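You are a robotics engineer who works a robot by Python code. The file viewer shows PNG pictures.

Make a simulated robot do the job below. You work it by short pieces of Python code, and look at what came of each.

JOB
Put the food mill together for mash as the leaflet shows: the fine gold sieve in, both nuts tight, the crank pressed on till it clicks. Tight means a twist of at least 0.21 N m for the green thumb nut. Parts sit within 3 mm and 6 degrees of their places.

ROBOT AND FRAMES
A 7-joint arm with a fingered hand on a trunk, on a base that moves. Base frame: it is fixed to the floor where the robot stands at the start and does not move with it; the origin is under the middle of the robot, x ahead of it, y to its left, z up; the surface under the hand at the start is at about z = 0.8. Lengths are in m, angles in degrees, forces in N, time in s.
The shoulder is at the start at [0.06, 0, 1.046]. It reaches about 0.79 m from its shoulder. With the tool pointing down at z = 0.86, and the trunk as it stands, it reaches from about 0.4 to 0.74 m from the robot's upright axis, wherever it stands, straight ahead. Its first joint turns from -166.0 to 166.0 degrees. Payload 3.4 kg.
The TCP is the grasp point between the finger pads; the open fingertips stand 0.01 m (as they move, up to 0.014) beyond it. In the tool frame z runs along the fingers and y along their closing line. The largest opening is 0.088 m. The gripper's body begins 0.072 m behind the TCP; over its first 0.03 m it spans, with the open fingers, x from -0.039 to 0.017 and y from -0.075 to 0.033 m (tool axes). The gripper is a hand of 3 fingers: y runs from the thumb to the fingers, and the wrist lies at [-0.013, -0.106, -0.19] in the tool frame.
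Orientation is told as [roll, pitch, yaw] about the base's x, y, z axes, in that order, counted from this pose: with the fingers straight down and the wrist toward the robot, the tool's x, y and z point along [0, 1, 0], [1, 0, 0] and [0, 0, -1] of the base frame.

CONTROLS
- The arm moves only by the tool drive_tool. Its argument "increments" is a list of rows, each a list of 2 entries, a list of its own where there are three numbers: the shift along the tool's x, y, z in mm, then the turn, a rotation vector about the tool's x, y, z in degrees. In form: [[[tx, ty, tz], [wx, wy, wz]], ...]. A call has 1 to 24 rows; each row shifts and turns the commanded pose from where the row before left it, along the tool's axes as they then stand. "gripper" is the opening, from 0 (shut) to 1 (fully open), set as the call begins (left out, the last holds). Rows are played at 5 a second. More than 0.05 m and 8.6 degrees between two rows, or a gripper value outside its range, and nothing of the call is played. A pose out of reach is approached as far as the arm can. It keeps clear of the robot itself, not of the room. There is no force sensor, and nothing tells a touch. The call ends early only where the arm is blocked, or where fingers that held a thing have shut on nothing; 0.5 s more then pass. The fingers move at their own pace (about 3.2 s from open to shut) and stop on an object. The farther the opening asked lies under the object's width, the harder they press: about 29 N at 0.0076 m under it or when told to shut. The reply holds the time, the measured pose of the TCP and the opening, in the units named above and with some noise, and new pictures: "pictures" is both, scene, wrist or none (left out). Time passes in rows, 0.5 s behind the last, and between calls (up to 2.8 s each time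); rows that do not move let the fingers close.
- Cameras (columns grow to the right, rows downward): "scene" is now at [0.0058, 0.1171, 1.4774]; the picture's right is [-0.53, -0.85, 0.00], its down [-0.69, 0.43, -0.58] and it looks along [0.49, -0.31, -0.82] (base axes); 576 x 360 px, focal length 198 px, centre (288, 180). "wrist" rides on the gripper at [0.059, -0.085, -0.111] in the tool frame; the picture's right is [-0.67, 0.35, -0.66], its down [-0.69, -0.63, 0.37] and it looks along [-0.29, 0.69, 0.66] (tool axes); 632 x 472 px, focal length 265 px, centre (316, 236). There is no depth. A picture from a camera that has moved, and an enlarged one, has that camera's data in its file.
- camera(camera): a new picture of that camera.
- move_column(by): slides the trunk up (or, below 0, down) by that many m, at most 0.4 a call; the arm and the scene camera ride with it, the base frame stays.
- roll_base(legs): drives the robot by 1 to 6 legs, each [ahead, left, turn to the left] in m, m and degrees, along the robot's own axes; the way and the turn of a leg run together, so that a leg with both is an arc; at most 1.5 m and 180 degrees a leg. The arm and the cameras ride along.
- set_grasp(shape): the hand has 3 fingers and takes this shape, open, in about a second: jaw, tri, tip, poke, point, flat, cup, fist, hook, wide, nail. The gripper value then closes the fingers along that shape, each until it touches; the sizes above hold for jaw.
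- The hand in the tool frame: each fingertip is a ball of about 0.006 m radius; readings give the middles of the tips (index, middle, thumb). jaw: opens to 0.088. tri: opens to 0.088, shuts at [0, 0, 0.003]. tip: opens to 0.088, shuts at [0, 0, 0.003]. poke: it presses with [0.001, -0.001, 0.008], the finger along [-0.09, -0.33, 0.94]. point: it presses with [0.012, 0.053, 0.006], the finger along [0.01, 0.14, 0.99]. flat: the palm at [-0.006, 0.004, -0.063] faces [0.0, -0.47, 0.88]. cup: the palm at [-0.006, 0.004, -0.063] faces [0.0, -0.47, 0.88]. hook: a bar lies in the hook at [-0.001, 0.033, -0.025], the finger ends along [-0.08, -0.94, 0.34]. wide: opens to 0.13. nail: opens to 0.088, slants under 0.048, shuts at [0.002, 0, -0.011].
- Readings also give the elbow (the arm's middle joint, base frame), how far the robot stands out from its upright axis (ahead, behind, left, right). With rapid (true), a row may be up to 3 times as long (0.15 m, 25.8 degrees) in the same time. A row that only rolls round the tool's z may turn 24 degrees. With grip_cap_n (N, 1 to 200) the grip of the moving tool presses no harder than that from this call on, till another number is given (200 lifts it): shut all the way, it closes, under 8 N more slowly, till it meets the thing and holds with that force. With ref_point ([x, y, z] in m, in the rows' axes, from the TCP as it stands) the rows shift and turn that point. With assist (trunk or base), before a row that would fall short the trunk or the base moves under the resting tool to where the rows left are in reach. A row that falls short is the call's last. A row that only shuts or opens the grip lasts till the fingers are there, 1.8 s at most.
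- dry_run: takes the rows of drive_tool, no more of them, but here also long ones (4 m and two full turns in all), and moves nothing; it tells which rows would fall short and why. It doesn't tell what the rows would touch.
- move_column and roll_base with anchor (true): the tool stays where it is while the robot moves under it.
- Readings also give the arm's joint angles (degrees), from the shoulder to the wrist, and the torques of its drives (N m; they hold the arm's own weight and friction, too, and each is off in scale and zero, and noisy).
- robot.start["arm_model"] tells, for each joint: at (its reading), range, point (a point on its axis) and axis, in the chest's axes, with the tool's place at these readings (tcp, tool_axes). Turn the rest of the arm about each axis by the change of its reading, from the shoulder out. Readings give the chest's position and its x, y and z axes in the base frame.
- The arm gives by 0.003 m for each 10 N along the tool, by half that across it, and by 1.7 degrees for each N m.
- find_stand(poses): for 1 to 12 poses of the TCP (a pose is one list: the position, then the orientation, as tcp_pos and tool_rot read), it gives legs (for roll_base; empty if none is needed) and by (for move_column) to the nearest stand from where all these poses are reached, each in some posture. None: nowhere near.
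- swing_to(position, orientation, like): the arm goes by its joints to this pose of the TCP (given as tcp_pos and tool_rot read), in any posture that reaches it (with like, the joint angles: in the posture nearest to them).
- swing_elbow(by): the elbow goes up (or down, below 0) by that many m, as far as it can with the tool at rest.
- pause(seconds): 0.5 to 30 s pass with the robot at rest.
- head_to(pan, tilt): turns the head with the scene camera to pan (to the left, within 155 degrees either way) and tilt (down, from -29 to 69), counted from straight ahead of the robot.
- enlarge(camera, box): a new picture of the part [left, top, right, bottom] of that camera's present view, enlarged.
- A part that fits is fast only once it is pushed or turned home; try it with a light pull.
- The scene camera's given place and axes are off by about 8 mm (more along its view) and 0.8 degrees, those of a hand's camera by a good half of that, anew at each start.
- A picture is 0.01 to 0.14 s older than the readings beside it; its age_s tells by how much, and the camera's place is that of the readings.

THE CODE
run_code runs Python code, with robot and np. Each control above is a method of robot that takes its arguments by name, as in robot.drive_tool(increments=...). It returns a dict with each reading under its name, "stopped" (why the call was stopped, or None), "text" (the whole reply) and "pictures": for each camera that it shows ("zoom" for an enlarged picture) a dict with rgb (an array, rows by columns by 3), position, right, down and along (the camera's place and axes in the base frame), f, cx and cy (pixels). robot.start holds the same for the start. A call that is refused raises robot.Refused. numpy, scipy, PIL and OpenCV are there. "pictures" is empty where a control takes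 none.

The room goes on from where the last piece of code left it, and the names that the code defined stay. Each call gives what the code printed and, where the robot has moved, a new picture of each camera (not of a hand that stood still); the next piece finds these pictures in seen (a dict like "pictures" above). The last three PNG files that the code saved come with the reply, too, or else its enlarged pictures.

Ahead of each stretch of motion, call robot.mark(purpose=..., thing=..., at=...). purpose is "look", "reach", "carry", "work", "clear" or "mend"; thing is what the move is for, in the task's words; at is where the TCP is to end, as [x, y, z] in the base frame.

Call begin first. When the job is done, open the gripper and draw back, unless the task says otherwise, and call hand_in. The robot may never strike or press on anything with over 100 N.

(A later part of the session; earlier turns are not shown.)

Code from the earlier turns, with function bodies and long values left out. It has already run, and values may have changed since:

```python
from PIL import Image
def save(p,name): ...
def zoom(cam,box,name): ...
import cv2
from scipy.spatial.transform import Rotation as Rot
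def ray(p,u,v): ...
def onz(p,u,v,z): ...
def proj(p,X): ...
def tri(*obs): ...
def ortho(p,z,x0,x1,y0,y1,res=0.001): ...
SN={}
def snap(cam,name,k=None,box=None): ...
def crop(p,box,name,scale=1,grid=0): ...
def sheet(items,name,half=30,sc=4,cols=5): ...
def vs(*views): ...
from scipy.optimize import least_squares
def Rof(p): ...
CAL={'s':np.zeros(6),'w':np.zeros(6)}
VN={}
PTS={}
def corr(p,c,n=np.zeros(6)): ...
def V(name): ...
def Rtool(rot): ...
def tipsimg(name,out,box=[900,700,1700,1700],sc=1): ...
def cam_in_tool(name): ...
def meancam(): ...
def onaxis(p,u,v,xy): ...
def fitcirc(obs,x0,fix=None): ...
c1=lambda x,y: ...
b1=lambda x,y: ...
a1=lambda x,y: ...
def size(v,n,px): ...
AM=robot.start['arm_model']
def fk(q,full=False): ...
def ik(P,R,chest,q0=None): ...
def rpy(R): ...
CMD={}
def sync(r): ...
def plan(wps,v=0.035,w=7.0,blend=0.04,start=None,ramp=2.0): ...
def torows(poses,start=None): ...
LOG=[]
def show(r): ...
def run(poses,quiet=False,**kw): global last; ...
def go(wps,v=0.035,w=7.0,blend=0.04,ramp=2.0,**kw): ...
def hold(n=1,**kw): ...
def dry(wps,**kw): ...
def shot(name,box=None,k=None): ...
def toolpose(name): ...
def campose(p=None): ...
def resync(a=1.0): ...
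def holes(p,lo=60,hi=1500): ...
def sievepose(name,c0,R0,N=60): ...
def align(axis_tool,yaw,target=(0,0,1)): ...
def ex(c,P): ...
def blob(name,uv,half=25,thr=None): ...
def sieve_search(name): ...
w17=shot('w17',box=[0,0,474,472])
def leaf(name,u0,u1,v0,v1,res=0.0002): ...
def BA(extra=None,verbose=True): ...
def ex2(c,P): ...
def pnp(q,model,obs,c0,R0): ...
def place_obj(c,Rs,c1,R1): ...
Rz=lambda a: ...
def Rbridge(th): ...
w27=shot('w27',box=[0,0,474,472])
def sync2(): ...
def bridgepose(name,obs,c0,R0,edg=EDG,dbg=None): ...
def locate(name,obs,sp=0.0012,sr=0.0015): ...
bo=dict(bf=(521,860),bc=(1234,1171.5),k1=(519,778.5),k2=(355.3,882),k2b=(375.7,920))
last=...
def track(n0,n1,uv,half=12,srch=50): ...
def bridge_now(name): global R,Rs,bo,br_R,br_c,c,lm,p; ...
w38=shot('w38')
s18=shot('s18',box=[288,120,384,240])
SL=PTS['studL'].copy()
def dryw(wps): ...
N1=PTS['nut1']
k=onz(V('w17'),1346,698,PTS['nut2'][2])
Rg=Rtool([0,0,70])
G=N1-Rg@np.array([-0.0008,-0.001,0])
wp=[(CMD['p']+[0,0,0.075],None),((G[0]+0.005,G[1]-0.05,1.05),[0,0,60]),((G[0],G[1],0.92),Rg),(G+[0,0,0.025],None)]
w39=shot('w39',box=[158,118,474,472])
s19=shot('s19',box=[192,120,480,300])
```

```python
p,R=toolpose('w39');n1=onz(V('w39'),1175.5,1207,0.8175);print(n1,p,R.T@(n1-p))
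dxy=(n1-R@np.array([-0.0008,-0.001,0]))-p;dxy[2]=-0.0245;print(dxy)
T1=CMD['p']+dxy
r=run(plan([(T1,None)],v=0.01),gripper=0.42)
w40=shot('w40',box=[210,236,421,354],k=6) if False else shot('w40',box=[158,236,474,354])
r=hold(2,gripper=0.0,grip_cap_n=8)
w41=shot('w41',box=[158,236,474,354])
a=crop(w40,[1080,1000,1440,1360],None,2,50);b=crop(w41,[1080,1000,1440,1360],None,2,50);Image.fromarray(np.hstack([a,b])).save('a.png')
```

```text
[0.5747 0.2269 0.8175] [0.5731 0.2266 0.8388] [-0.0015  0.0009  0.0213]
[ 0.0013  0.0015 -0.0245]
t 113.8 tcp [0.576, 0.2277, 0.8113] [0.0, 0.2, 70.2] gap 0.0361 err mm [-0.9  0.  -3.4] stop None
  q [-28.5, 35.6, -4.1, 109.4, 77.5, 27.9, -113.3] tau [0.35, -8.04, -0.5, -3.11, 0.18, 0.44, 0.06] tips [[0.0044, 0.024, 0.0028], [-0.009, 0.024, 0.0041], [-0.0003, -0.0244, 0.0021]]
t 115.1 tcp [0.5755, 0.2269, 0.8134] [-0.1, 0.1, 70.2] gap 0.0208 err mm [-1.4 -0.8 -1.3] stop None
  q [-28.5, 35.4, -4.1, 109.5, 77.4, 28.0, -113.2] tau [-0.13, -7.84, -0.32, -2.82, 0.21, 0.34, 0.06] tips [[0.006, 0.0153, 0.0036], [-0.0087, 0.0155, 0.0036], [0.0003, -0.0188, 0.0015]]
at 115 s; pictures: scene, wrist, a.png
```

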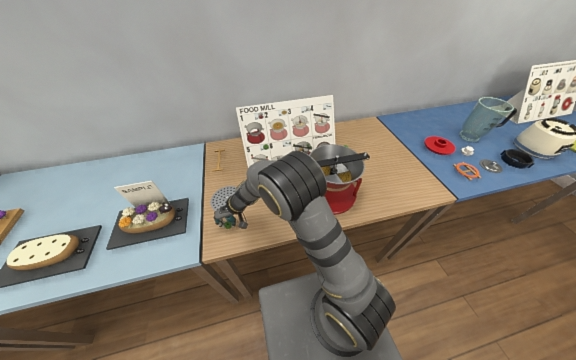

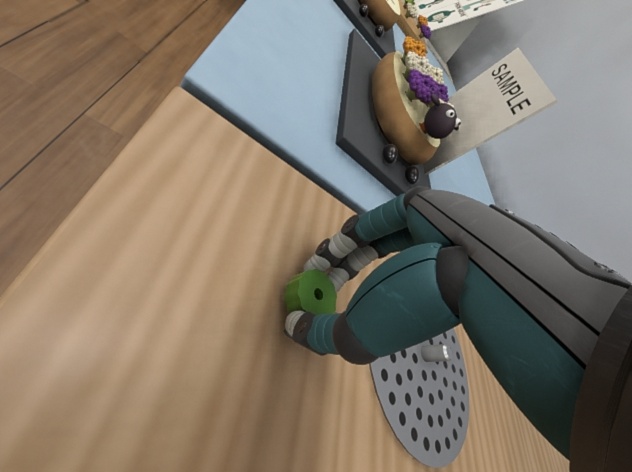

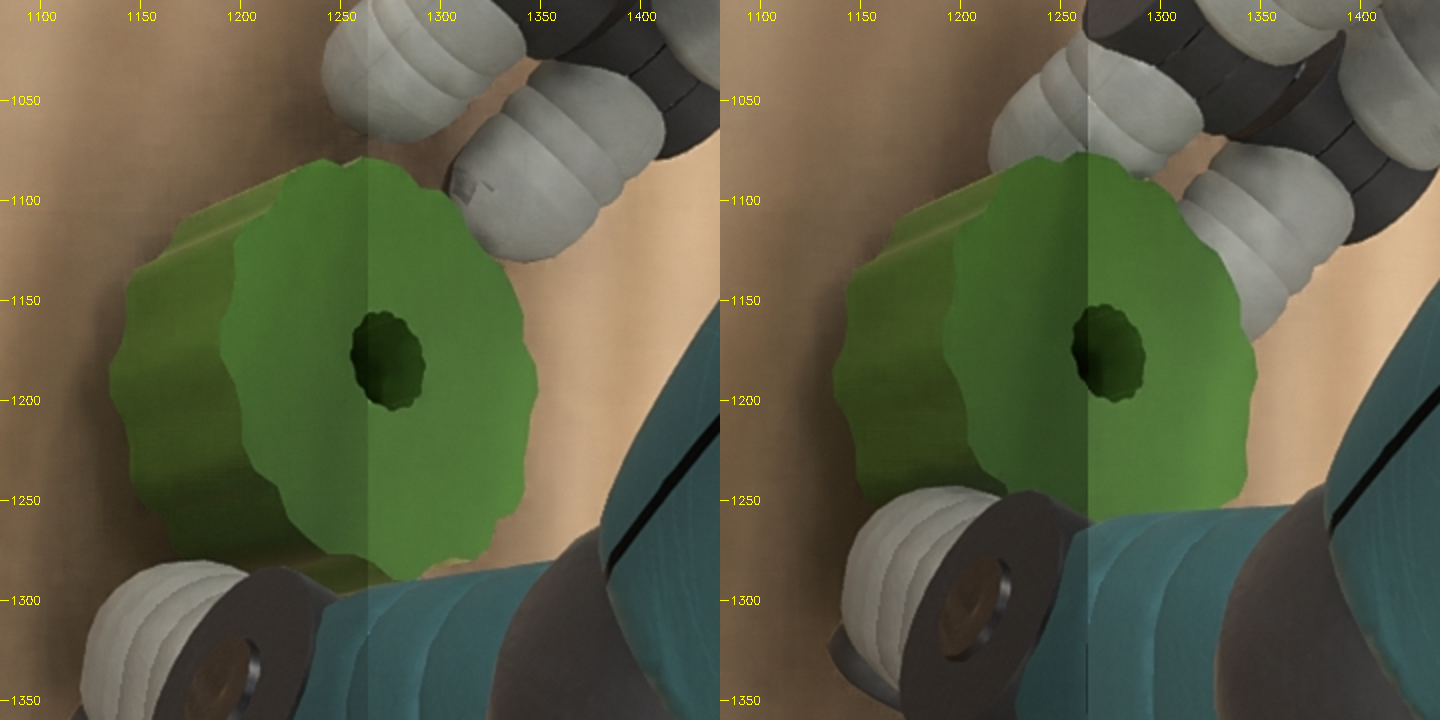

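```python
def nshot(name,box=(258,255,363,334)):
    p=dict(robot.enlarge(camera='wrist',box=list(box))['pictures']['zoom']);p['rgb']=np.asarray(p['rgb']).astype(np.uint8);p['st']={k:v for k,v in last.items() if k!='pictures'};p['cmd']=dict(CMD);SN[name]=p;return p
nshot('wn0')
nc=np.array([-0.0012,-0.001,0])
Rp=Rtool([0,0,110]);T=SL-Rp@nc;T[2]=1.024
robot.mark(purpose='carry',thing='green thumb nut (left one)',at=[round(T[0],3),round(T[1],3),1.006])
wp=[(CMD['p']+[0,0,0.1],None),((0.59,0.12,1.05),[0,0,85]),(T+[0,0,0.026],Rp),(T,None)]
dry(wp)
r=run(plan(wp,v=0.03,w=7,blend=0.05,ramp=3)+[(T,Rp)]);print(r['elbow'],r.get("joints allow a turn about the tool's z of"))
w42=shot('w42');nshot('wn1');s20=shot('s20',box=[288,120,384,240])
crop(s20,[1700,800,2000,1080],'c.png',3.3,50)
Image.fromarray(np.hstack([SN['wn0']['rgb'],SN['wn1']['rgb']])).save('a.png')
sheet([('w42',n,tuple(proj(V('w42'),PTS[n]))) for n in('studL','top','ltl','lbl','gpin','hub')],'b.png',half=55,sc=3,cols=3)
```

```text
every row is in reach
fingertips at the last pose, as now bent (base frame): [[0.618, -0.074, 1.02], [0.632, -0.069, 1.021], [0.635, -0.104, 1.022]]
t 119.6 tcp [0.6282, -0.0881, 1.0248] [-0.1, 0.3, 110.0] gap 0.0194 err mm [-1.2 -2.1  0.8] stop None
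  q [3.3, 38.4, -22.8, 63.0, 41.0, 106.5, -132.1] tau [-0.5, -8.4, -1.14, -3.6, 0.35, 0.39, 0.06] tips [[0.0048, 0.0151, 0.0043], [-0.0102, 0.0152, 0.0037], [0.0016, -0.0192, 0.0034]]
[0.3903, -0.0625, 1.2307] [110.0, -20.0]
at 120 s; pictures: scene, wrist, c.png, a.png, b.png
```

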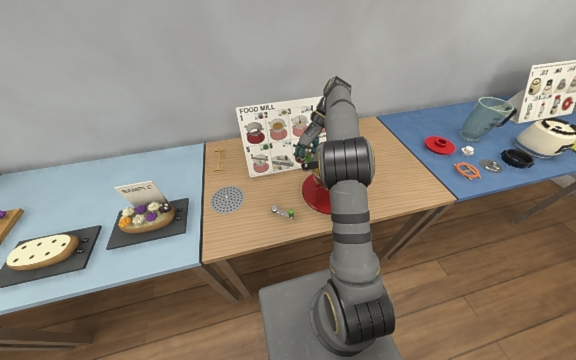

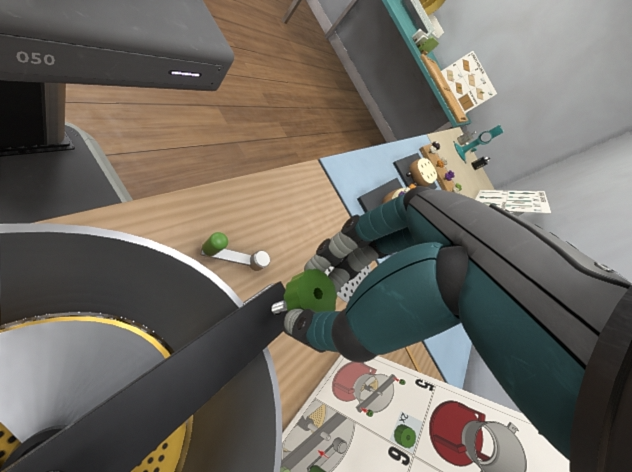

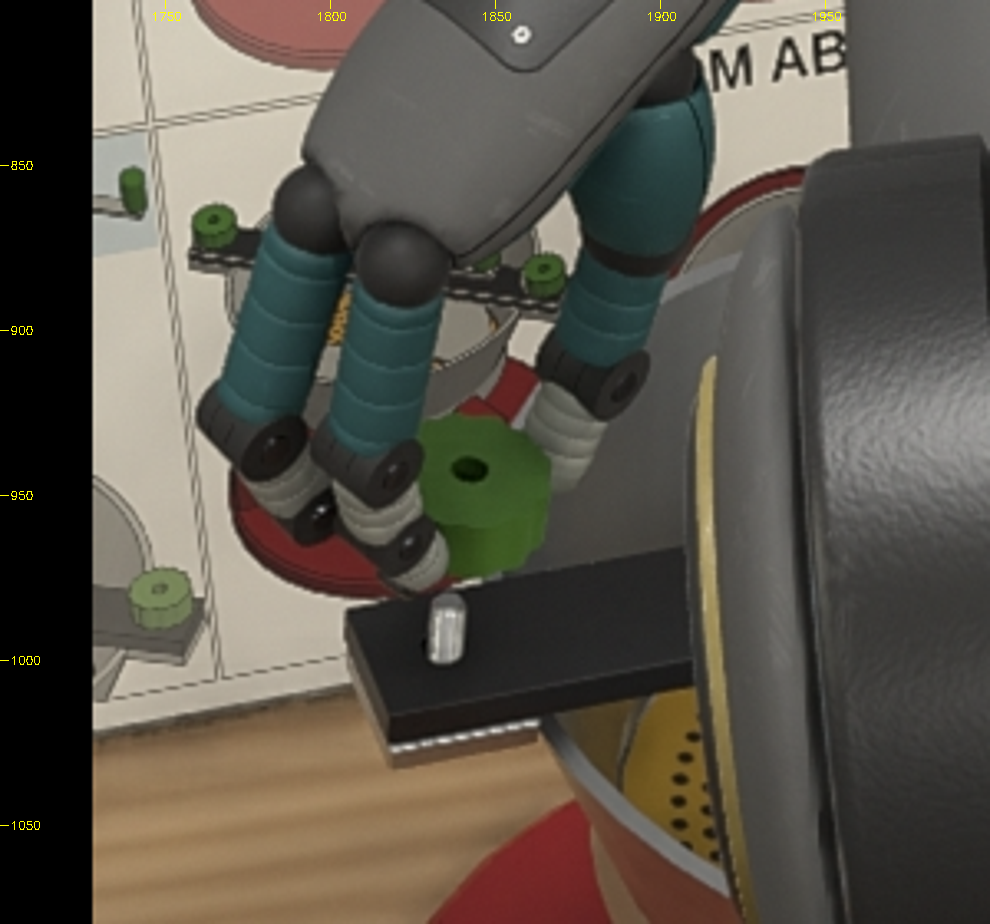

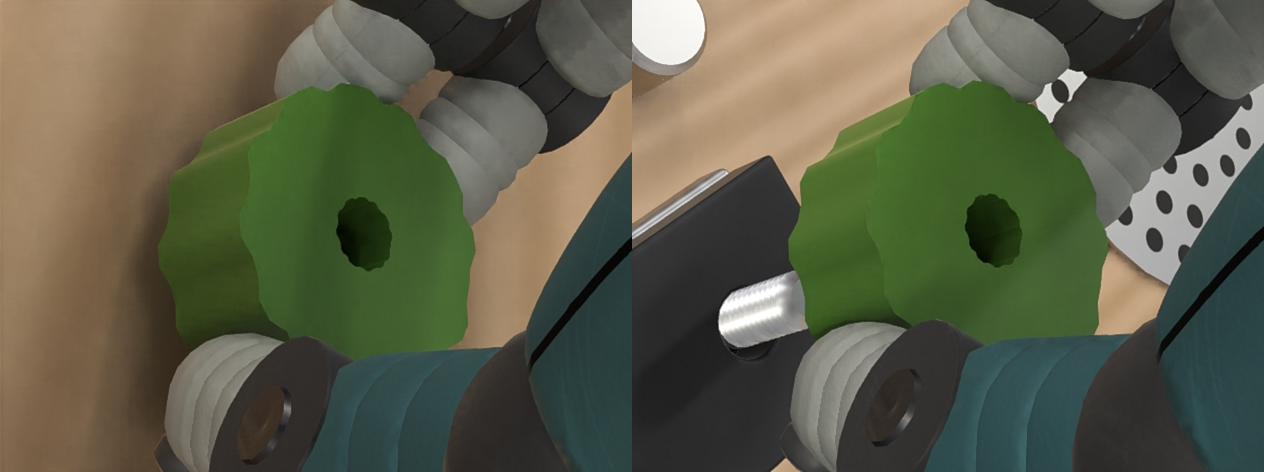

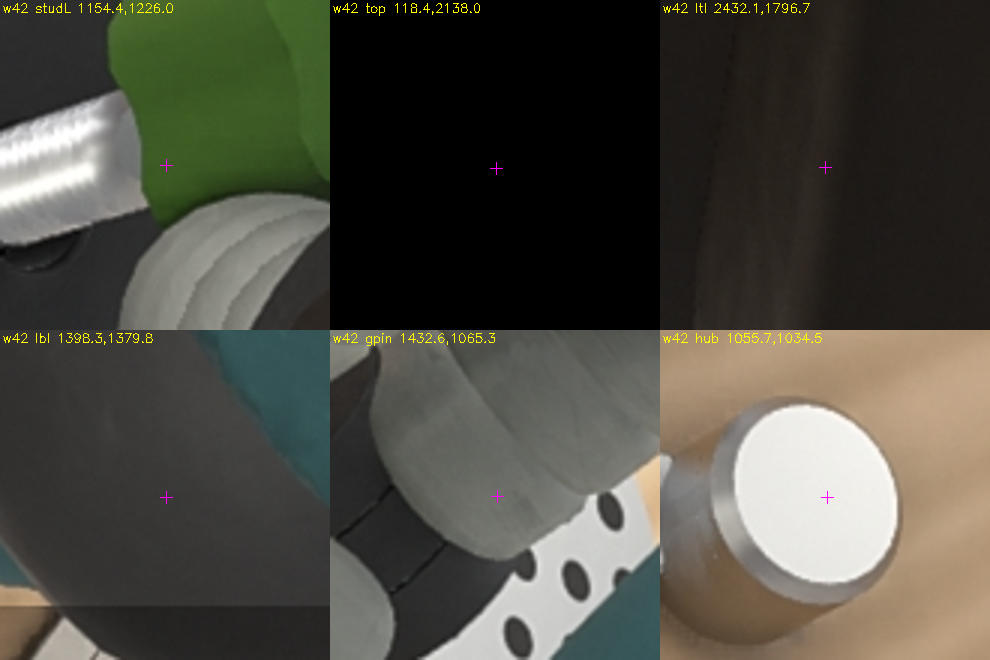

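```python
def locate2(name,obs,lines,sp=0.0012,sr=0.0015):
    def f(x):
        q=corr(SN[name],CAL[name[0]],x);r=list(x[:3]/sp)+list(x[3:]/sr)
        for n,u in obs.items(): r+=list((proj(q,PTS[n])-u)/(0.7 if n.startswith('stud') else 1.5))
        for n,u in lines:
            a,b=proj(q,np.array([PTS[n],PTS[n]-[0,0,0.012]]));t=(b-a)/np.linalg.norm(b-a);r.append((t[0]*(u-a)[1]-t[1]*(u-a)[0])/0.7)
        return np.array(r)
    s=least_squares(f,np.zeros(6),x_scale=1e-3);VN[name]=s.x;print('view',name,np.round(s.x[:3]*1e3,1),np.round(np.degrees(s.x[3:]),2),np.round(s.fun[6:],1))
locate2('w42',dict(hub=(1052,1033.3)),[('studL',np.array((1104,1233.5))),('studL',np.array((1143.7,1220.5)))]);VN['wn1']=VN['w42']
locate('s20',dict(studL=(1835.7,982.3)),0.0005,0.001)
hs=blob('s20',(1842,942),9);hw=blob('wn1',(361,231),48,thr=60);print(hs,hw)
H,e=tri((V('s20'),*hs),(V('wn1'),*hw));p,R=toolpose('w42');print(H,e,H-SL,'in tool',R.T@(H-p),p,rpy(R))
def circ(c,r,R=np.eye(3),n=60):
    t=np.linspace(0,2*np.pi,n);return c+np.stack([r*np.cos(t),r*np.sin(t),0*t],1)@R.T
def overlay(name,curves,out=None,sc=2):
    im=cv2.resize(SN[name]['rgb'],None,fx=sc,fy=sc,interpolation=cv2.INTER_CUBIC)
    for X in curves: cv2.polylines(im,[np.round((proj(V(name),X)*sc-0.5)*16).astype(np.int32)],False,(255,0,255),1,cv2.LINE_AA,4)
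    if out: Image.fromarray(im).save(out)
    return im
overlay('wn1',[circ(H,0.0142),circ(H-[0,0,0.0145],0.0142),circ(H,0.0034),circ(SL-[0,0,0.0122],0.0032),circ(SL-[0,0,0.0012],0.0032)],'a.png');
```

```text
view w42 [1.4 0.  0.7] [0.03 0.01 0.  ] [ 0.1 -0.7 -0.   0.2]
view s20 [-0.  -0.1 -0. ] [-0.01  0.   -0.01] [0.1 0. ]
(np.float64(1842.4242424242425), np.float64(942.469696969697)) (np.float64(361.0283454185893), np.float64(230.23302570863547))
[ 0.6297 -0.088   1.0281] [0.0, 0.0] [-0.0012 -0.0015  0.0316] in tool [ 0.0005 -0.0016 -0.0043] [ 0.6297 -0.0863  1.0238] [ -0.1061   0.3053 109.9871]
at 120 s; pictures: a.png
```

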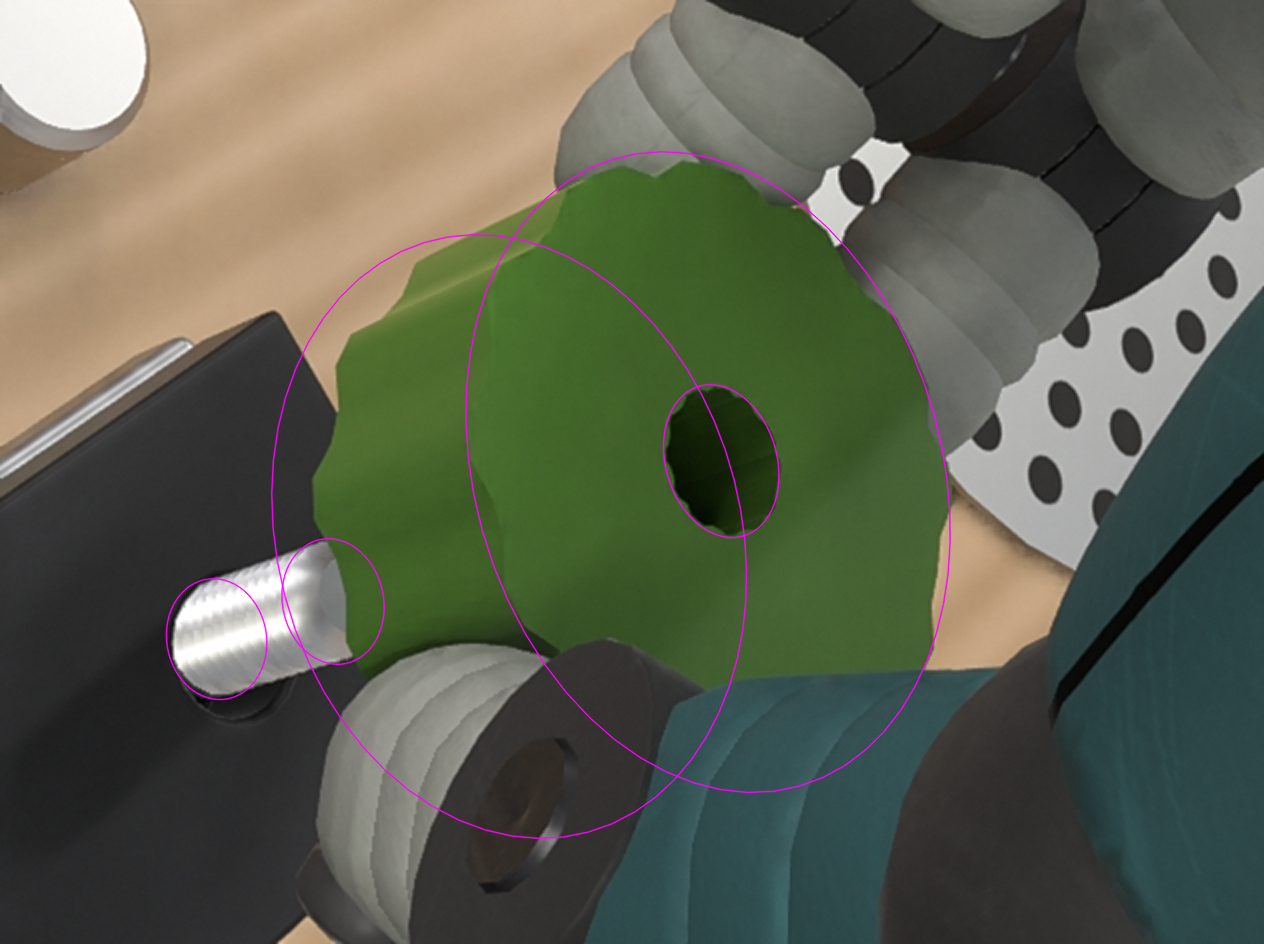

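```python
NH=0.012
T1=CMD['p']+np.r_[(SL-H)[:2],SL[2]+NH+0.002-H[2]]
r=run(plan([(np.r_[T1[:2],T1[2]+0.008],None),(T1,None)],v=0.006,blend=0.004)+[(T1,CMD['R'])])
def nutlook(i,S,zguess,sref='s20',sbox=[288,120,384,240],cb=[1770,890,1920,1040]):
    global H,p,R,hw
    wn='wn%d'%i;sn='sn%d'%i;nshot(wn);shot(sn,box=sbox)
    for k in('position','right','down','along'): SN[sn][k]=SN[sref][k]
    VN[sn]=VN[sref]
    hs=blob(sn,proj(V(sn),np.r_[S[:2],zguess]),9);hw=blob(wn,(361,231),55,thr=60)
    H,e=tri((V(sn),*hs),(V(wn),*hw));p,R=toolpose(wn);print('px',np.round(hs,1),np.round(hw,1),'H-S',H-S,e,'in tool',R.T@(H-p),'scene-only',onaxis(V(sn),*hs,S))
    a=SN[wn]['rgb'];b=crop(SN[sn],cb,None,472/(cb[3]-cb[1])+1e-9,50);Image.fromarray(np.hstack([a,b[:472]])).save('a.png')
nutlook(2,SL,1.0104)
```

```text
t 121.1 tcp [0.6292, -0.0858, 1.0067] [-0.1, 0.3, 110.0] gap 0.0196 err mm [-1.4 -1.3  0.3] stop None
  q [3.1, 39.1, -22.4, 65.3, 40.7, 103.9, -133.4] tau [-0.15, -8.29, -1.16, -3.39, 0.37, 0.37, 0.01] tips [[0.0058, 0.0148, 0.0034], [-0.0089, 0.0152, 0.0028], [-0.0008, -0.0198, 0.0018]]
px [1836.5  964.5] [364.7 232.3] H-S [-0.0002  0.0008  0.0148] [0.0003, 0.0003] in tool [ 0.0006 -0.0018 -0.0045] scene-only (np.float64(1.0105), np.float64(0.0005))
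at 121 s; pictures: scene, wrist, a.png
```

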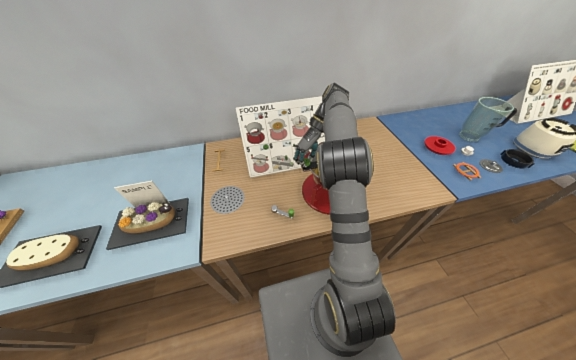

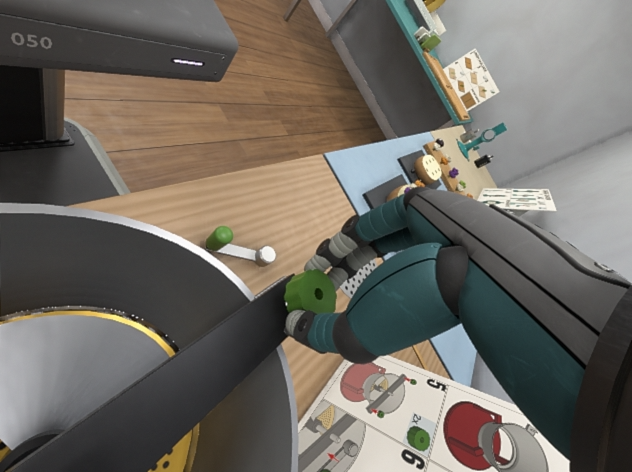

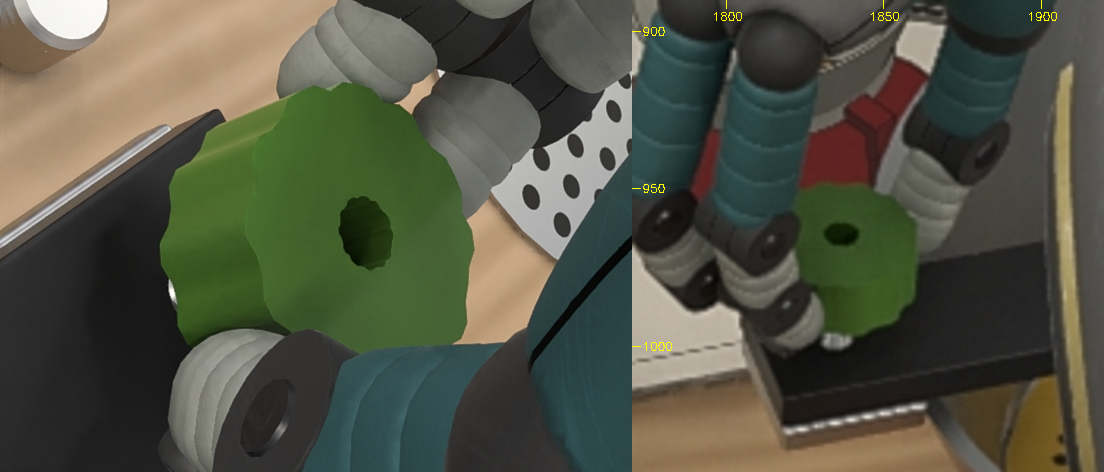

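```python
r=go([(CMD['p']+[0.0001,-0.0005,-0.0015],None),(CMD['p']+[0.0001,-0.0005,-0.005],None)],v=0.0015,ramp=1,blend=0.0005)
nutlook(3,SL,1.006)
```

```text
t 122.3 tcp [0.6293, -0.0862, 1.0015] [0.0, 0.3, 110.0] gap 0.0199 err mm [-1.4 -1.2  0.1] stop None
  q [3.2, 39.4, -22.3, 65.7, 40.7, 103.5, -133.8] tau [-0.02, -8.52, -1.26, -4.19, 0.63, -0.08, 0.01] tips [[0.0058, 0.0148, 0.0034], [-0.0089, 0.0152, 0.0028], [-0.0008, -0.0198, 0.0018]]
px [1837.5  970.5] [360.5 225.7] H-S [-0.0007 -0.0006  0.0091] [0.0006, 0.0006] in tool [-0.0003 -0.0005 -0.0038] scene-only (np.float64(1.0058), np.float64(0.0004))
at 122 s; pictures: scene, wrist, a.png
```

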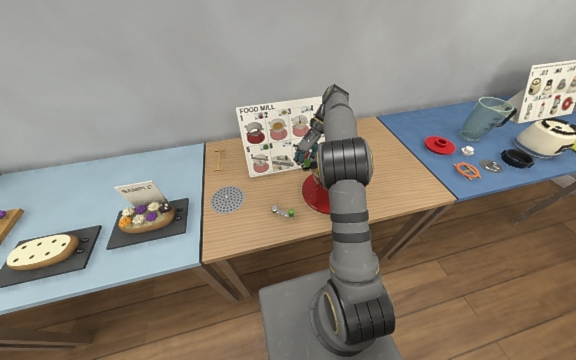

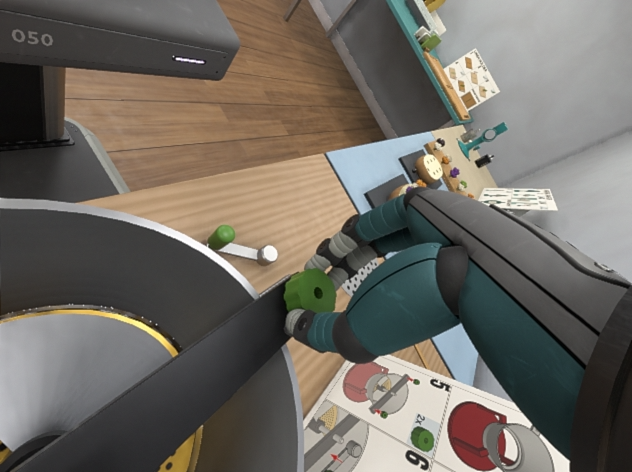

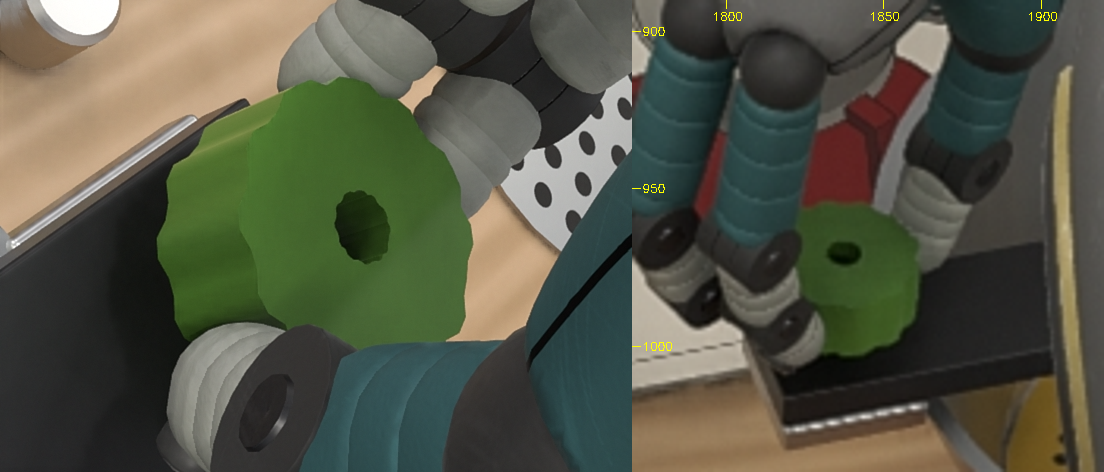

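```python
def frames(q):
    R=np.eye(3);t=np.zeros(3);out=[]
    for i in range(7):
        a=np.array(AM['axis'][i]);a=a/np.linalg.norm(a);p=np.array(AM['point'][i]);P=R@p+t;A=R@a
        Ri=Rot.from_rotvec(a*np.radians(q[i]-AM['at'][i])).as_matrix();t=R@(p-Ri@p)+t;R=R@Ri;out.append((P,A,R))
    return out
def regr(q):
    F=frames(q);Y=np.zeros((7,28));g=np.array([0,0,9.81])
    for l in range(7):
        for j in range(l+1):
            Y[j,4*l]=F[j][1]@np.cross(F[l][0]-F[j][0],g)
            for k in range(3): Y[j,4*l+1+k]=F[j][1]@np.cross(F[l][2][:,k],g)*0.1
    return np.hstack([Y,np.eye(7)*0.2])
Q=np.array([r['joint angles'] for _,r in LOG]);TAU=np.array([r['joint torques'] for _,r in LOG])
SIG=np.array([0.35,0.4,0.3,0.3,0.08,0.09,0.03]);Y=np.array([regr(q) for q in Q])
s=least_squares(lambda x:np.r_[((Y@x-TAU)/SIG).ravel(),x*0.5],np.zeros(35),loss='soft_l1');GP=s.x;print(len(Q),np.median(abs(Y@GP-TAU),0)*1.48)
def jac(q):
    P,_,pts,axs=fk(q,True);return np.hstack([np.cross(axs,P-pts),axs])
def wrench(q,tau):
    """wrench that the hand exerts at the TCP (base axes)"""
    dt=np.array(tau)-regr(q)@GP;J=jac(q)
    A=np.vstack([J/SIG[:,None],np.diag(1/np.array([20,20,20,0.05,0.05,1]))]);return np.linalg.lstsq(A,np.r_[dt/SIG,np.zeros(6)],rcond=None)[0],dt
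for _,r in LOG[-12:]: print(r['time'],np.round(wrench(r['joint angles'],r['joint torques'])[0],2))
def show(r):
    e=np.array(r['tcp_pos'])-CMD['p'];w,dt=wrench(r['joint angles'],r['joint torques'])
    print('t',r['time'],'tcp',r['tcp_pos'],r['tool_rot'],'gap',r['finger_gap'],'err mm',np.round(e*1e3,1),'stop',r['stopped']);print('  q',r['joint angles'],'tips',r['fingertips']);print('  F',np.round(w[:3],1),'M',np.round(w[3:],2),'dtau',np.round(dt,2))
```

```text
40 [0.3739 0.2797 0.2566 0.2261 0.111  0.104  0.0296]
95.5 [-0.56 -0.05  0.82  0.02 -0.02  0.05]
97.7 [-0.58 -0.37  1.02  0.01 -0.01  0.06]
102.3 [-0.5   0.16  0.72  0.    0.01 -0.03]
103.9 [ 0.25 -0.05  0.13  0.01 -0.01  0.04]
105.6 [ 0.19  0.08 -0.21  0.01  0.   -0.05]
106.9 [-0.8  -0.21  0.27 -0.01  0.01  0.  ]
111.8 [ 0.36  0.36 -1.2   0.01 -0.   -0.  ]
113.8 [-1.27 -1.52  2.2  -0.    0.01 -0.01]
115.1 [-0.89 -0.71  0.74 -0.01 -0.   -0.03]
119.6 [ 0.08 -0.26 -0.22 -0.04  0.01 -0.03]
121.1 [ 0.23 -0.4  -0.53 -0.02  0.    0.01]
122.3 [ 2.72 -0.68  0.18 -0.02  0.01 -0.08]
at 122 s; pictures: none, as the robot has not moved
```

```python
robot.mark(purpose='work',thing='green thumb nut (left one)',at=[0.631,-0.086,0.996])
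r=go([(CMD['p']+[-0.0006,0.0001,-0.002],None)],v=0.001,ramp=1)
nutlook(4,SL,1.005)
```

```text
t 123.2 tcp [0.6291, -0.086, 1.001] [-0.1, 0.3, 110.0] gap 0.02 err mm [-1.  -1.1  1.6] stop None
  q [3.1, 39.2, -22.3, 66.0, 40.6, 103.2, -133.9] tips [[0.0058, 0.0148, 0.0034], [-0.0089, 0.0152, 0.0028], [-0.0008, -0.0198, 0.0018]]
  F [ 1.1  0.1 -1.8] M [-0.03  0.   -0.02] dtau [-0.52  0.24  0.19  0.28 -0.09 -0.41 -0.02]
px [1836.8  970.8] [365.3 228.4] H-S [-0.001   0.0004  0.0102] [0.0, 0.0] in tool [ 0.0009 -0.002  -0.0054] scene-only (np.float64(1.0056), np.float64(0.0))
at 123 s; pictures: scene, wrist, a.png
```

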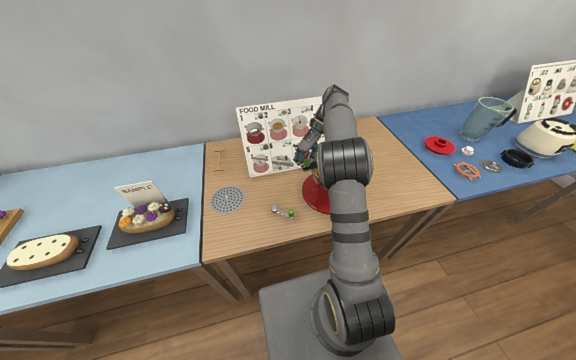

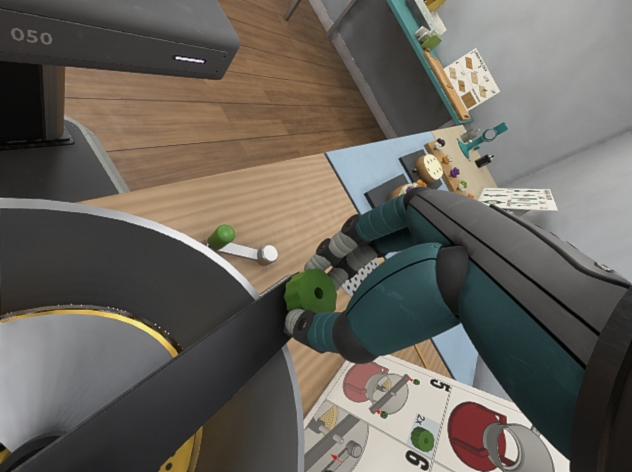

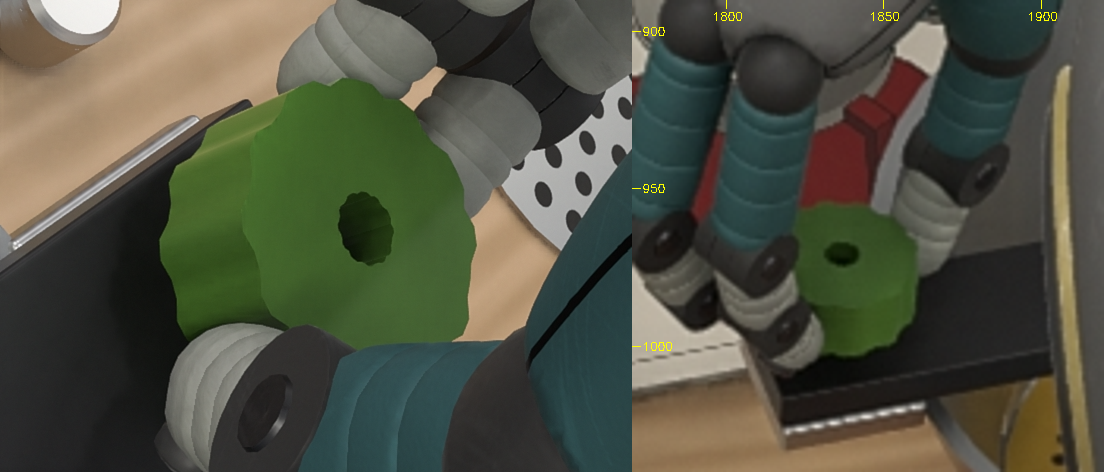

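```python
nc=np.array([-0.0003,-0.0015,0.002])
def turn_path(deg,shift=(0,0,0),w=12,ramp=2,start=None):
    p0,R0=start or (CMD['p'],CMD['R']);a=p0+R0@nc;n=1
    while True:
        k=np.arange(n)+0.5;sp=np.minimum(1,np.minimum(k,n-k)/ramp)
        if sp.sum()*w>=abs(deg):break
        n+=1
    out=[]
    for s in np.cumsum(sp)/sp.sum():
        Rn=Rz(deg*s)@R0;out.append((a+np.array(shift)*s-Rn@nc,Rn))
    return out
r=run(turn_path(-70,(0,0,-0.0004),w=8.4))
nutlook(5,SL,1.005)
```

```text
t 125.9 tcp [0.6309, -0.0864, 1.0007] [-0.2, 0.0, 40.1] gap 0.0206 err mm [-0.9 -1.3  1.7] stop None
  q [-10.6, 12.8, -33.1, 104.8, 49.4, 55.2, -87.1] tips [[0.0061, 0.0157, 0.0027], [-0.0093, 0.0138, 0.0031], [0.0009, -0.0188, 0.0019]]
  F [ 1.1 -0.5 -3.6] M [-0.04  0.01 -0.09] dtau [-0.61  0.8  -0.1   0.9  -0.39 -0.41  0.01]
px [1836.9  970. ] [364.9 229.7] H-S [-0.0004  0.      0.0096] [0.0004, 0.0004] in tool [ 0.0003 -0.0015 -0.0052] scene-only (np.float64(1.0062), np.float64(0.0))
at 126 s; pictures: scene, wrist, a.png
```

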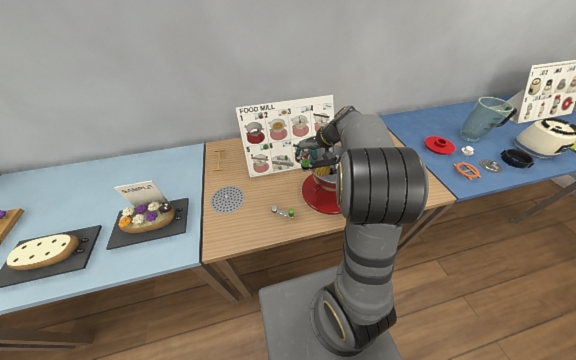

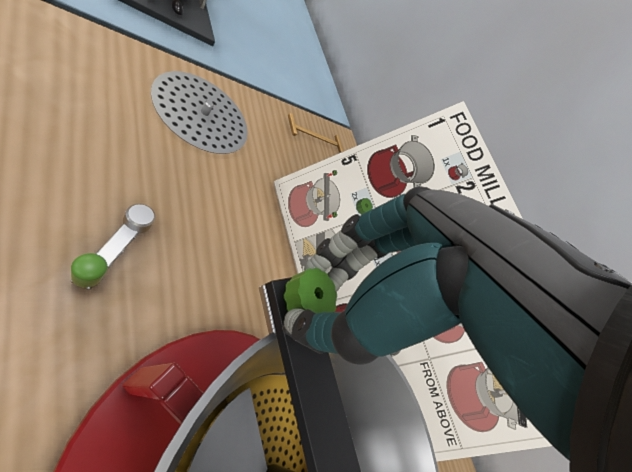

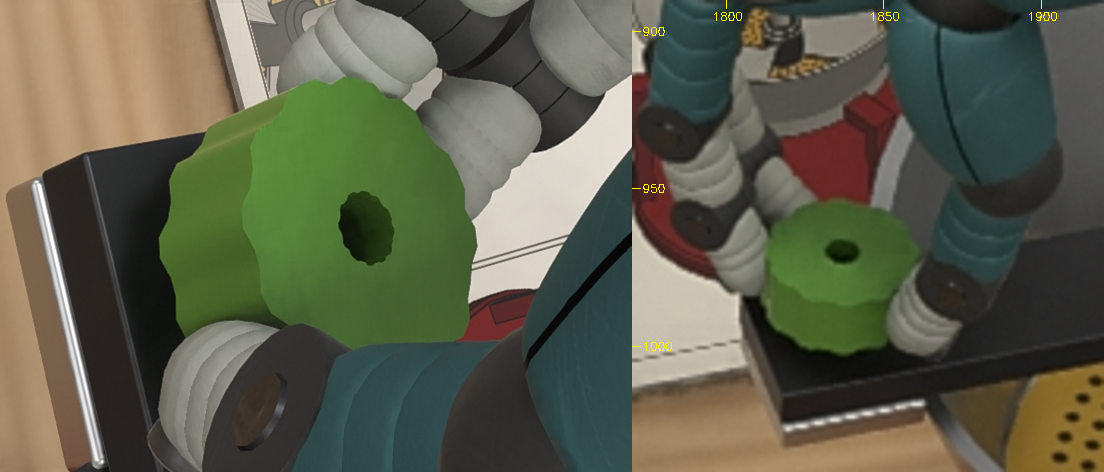

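```python
r=run(turn_path(-80,(0,0,0),w=8.4))
nutlook(6,SL,1.005)
```

```text
t 128.9 tcp [0.6305, -0.0864, 0.9994] [-0.1, -0.4, -39.8] gap 0.0216 err mm [-1.7  0.6  0.4] stop None
  q [-30.3, 3.4, -29.3, 114.6, -36.6, 38.7, 65.3] tips [[0.0061, 0.0157, 0.0027], [-0.0086, 0.0146, 0.0029], [0.0, -0.0194, 0.0018]]
  F [-3.4 -0.2  0.3] M [ 0.01 -0.01 -0.1 ] dtau [ 0.25 -0.22 -0.51  1.07  0.1   0.64 -0.01]
px [1838.1  970.6] [367.3 226.1] H-S [-0.0002 -0.0004  0.0087] [0.0006, 0.0006] in tool [-0.     -0.0003 -0.0047] scene-only (np.float64(1.0059), np.float64(0.0007))
at 129 s; pictures: scene, wrist, a.png
```

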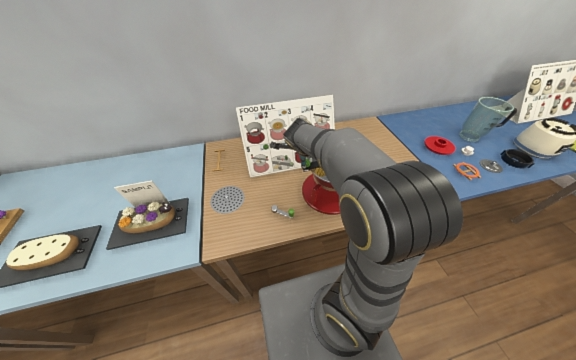

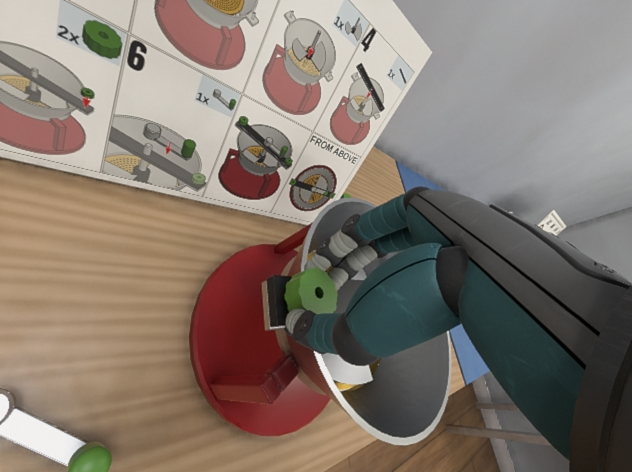

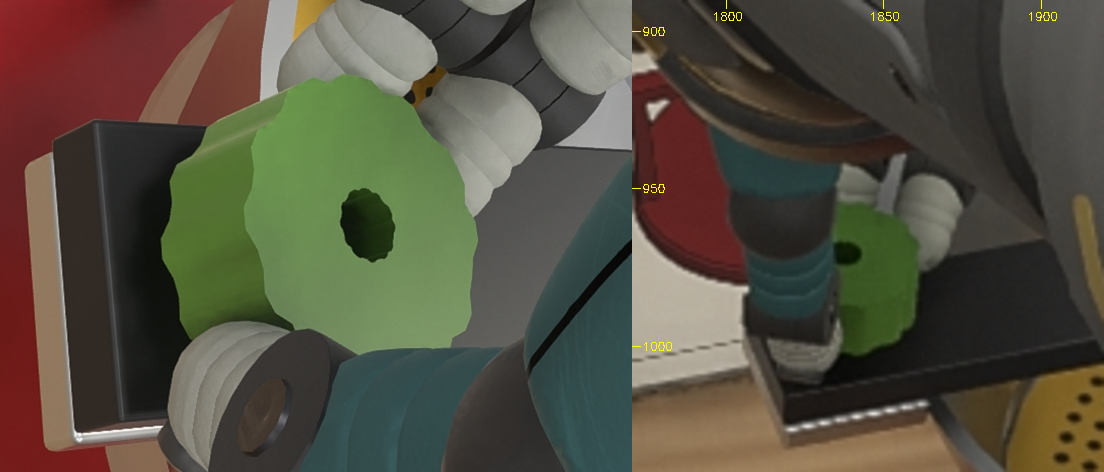

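```python
nc=np.array([-0.0008,-0.0018,0.002])
ps=turn_path(-75,(0.0008,0,-0.0008),w=8.4);print(robot.dry_run(increments=torows(ps))['text'])
r=run(ps)
try: nutlook(7,SL,1.005)
except Exception as e: print(e)
w43=shot('w43',box=[158,118,474,472]);crop(w43,[900,900,1600,1600],'b.png',1.4,50)
```

```text
every row is in reach
fingertips at the last pose, as now bent (base frame): [[0.629, -0.105, 0.996], [0.615, -0.099, 0.996], [0.638, -0.072, 0.997]]
t 131.6 tcp [0.6294, -0.088, 0.9993] [0.3, -0.4, -115.2] gap 0.0215 err mm [-1.7  0.4  1.1] stop None
  q [-32.2, 34.5, -37.3, 78.6, -14.2, 88.0, 114.7] tips [[0.0057, 0.0144, 0.0026], [-0.0087, 0.0144, 0.0023], [-0.0001, -0.0201, 0.0026]]
  F [ 1.3  0.9 -0.5] M [ 0.02 -0.01 -0.07] dtau [-0.46 -0.26 -0.09 -0.16  0.33 -0.29  0.05]
px [1833.7  966.2] [371.2 239.3] H-S [0.0015 0.0011 0.0119] [0.0004, 0.0004] in tool [ 0.001  -0.0043 -0.0073] scene-only (np.float64(1.009), np.float64(0.002))
at 132 s; pictures: scene, wrist, a.png, b.png
```

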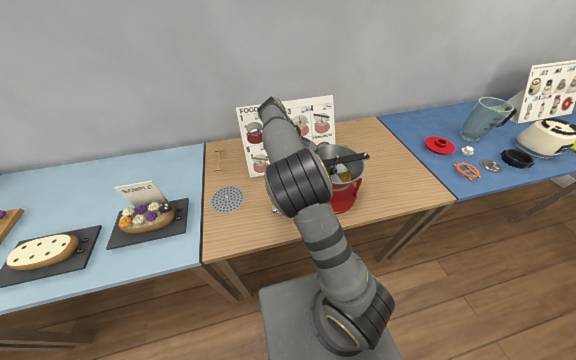

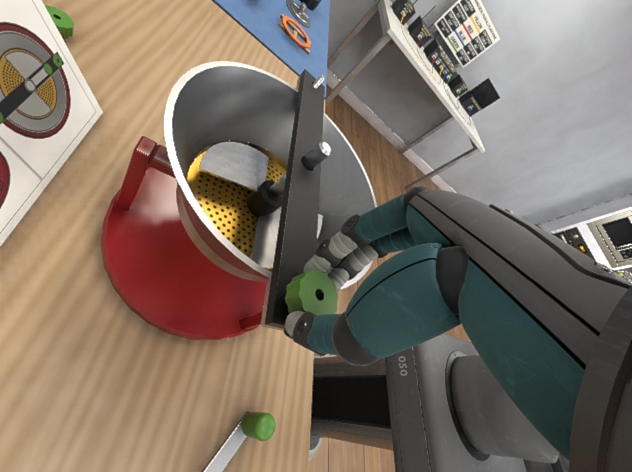

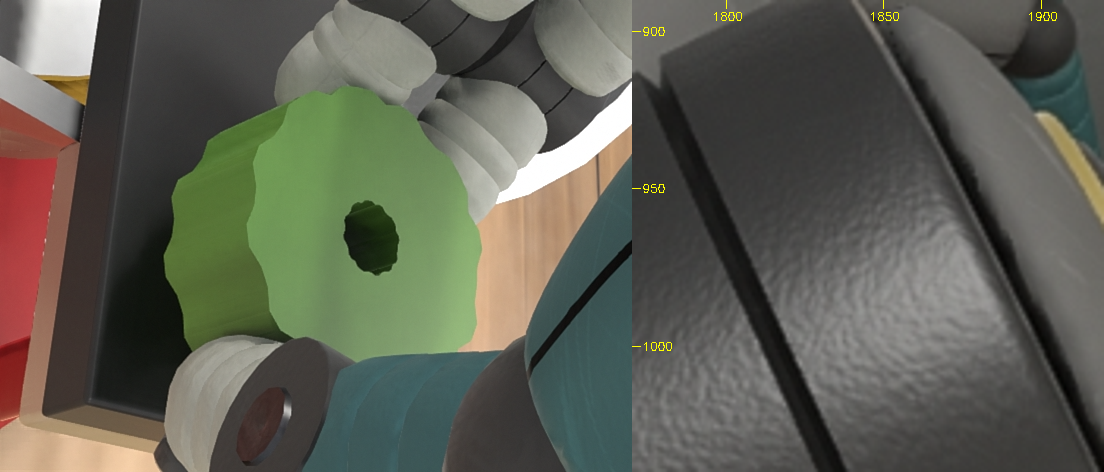

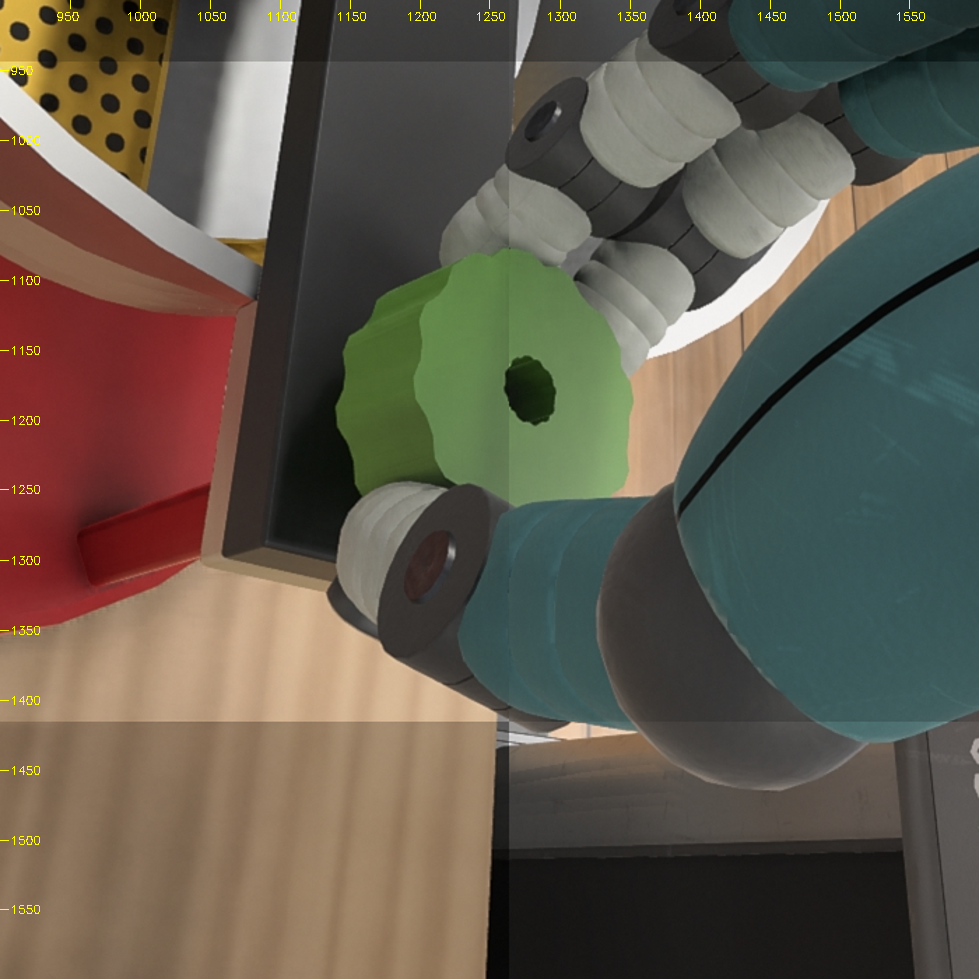

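```python
def twist(deg,s0=(0,0,0),s1=(0,0,0),w=16,quiet=False,**kw):
    """turn about the vertical through the nut; s0/s1: small base-frame shifts in the first/last row"""
    global last
    n=1
    while True:
        k=np.arange(n)+0.5;sp=np.minimum(1,np.minimum(k,n-k)/2)
        if sp.sum()*w>=abs(deg):break
        n+=1
    a=CMD['p']+CMD['R']@nc;Rn=CMD['R'];rows=[]
    for i,d in enumerate(sp/sp.sum()*deg):
        s=np.array(s0)*(i==0)+np.array(s1)*(i==n-1)
        rows.append([[round(float(x),3) for x in Rn.T@s*1000],[0,0,round(float(-d),3)]]);a=a+s;Rn=Rn@Rz(-d)
    r=robot.drive_tool(increments=rows,ref_point=nc.tolist(),**kw);last=r
    CMD['p'],CMD['R']=a-Rn@nc,Rn;LOG.append((dict(CMD),{k:v for k,v in r.items() if k!='pictures'}))
    if r['stopped']: print(r['text']);sync2();raise RuntimeError('stopped')
    if not quiet: show(r)
    return r
r=hold(1,gripper=0.42);nshot('wn8')
r=twist(230,s0=(0,0,0.002))
nutlook(9,SL,1.0045)
Image.fromarray(SN['wn8']['rgb']).save('b.png')
```

```text
t 133.0 tcp [0.6301, -0.0891, 0.9988] [0.3, -0.4, -115.1] gap 0.0363 err mm [-1.  -0.7  0.6] stop None
  q [-32.3, 34.3, -37.3, 79.0, -14.2, 87.7, 114.8] tips [[0.006, 0.0249, 0.0039], [-0.0099, 0.0238, 0.0037], [0.0003, -0.0264, 0.002]]
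  F [0.5 0.2 0.8] M [ 0.01 -0.   -0.  ] dtau [-0.06 -0.65 -0.21 -0.23 -0.01 -0.09  0.01]
t 137.1 tcp [0.628, -0.0862, 0.9996] [0.2, 0.1, 114.9] gap 0.0374 err mm [-1.6 -1.1 -0.6] stop None
  q [2.3, 41.2, -23.3, 63.3, 39.8, 106.3, -137.4] tips [[0.006, 0.0249, 0.0039], [-0.009, 0.0232, 0.0034], [0.0003, -0.0264, 0.002]]
  F [ 0.3 -0.3  0.1] M [-0.03  0.   -0.04] dtau [-0.52 -0.46 -0.19  0.   -0.1  -0.14  0.04]
px [1837.   971.9] [375.4 237.5] H-S [-0.0017  0.0002  0.0094] [0.0005, 0.0005] in tool [-0.0009 -0.0019 -0.0056] scene-only (np.float64(1.0048), np.float64(0.0002))
at 137 s; pictures: scene, wrist, a.png, b.png
```

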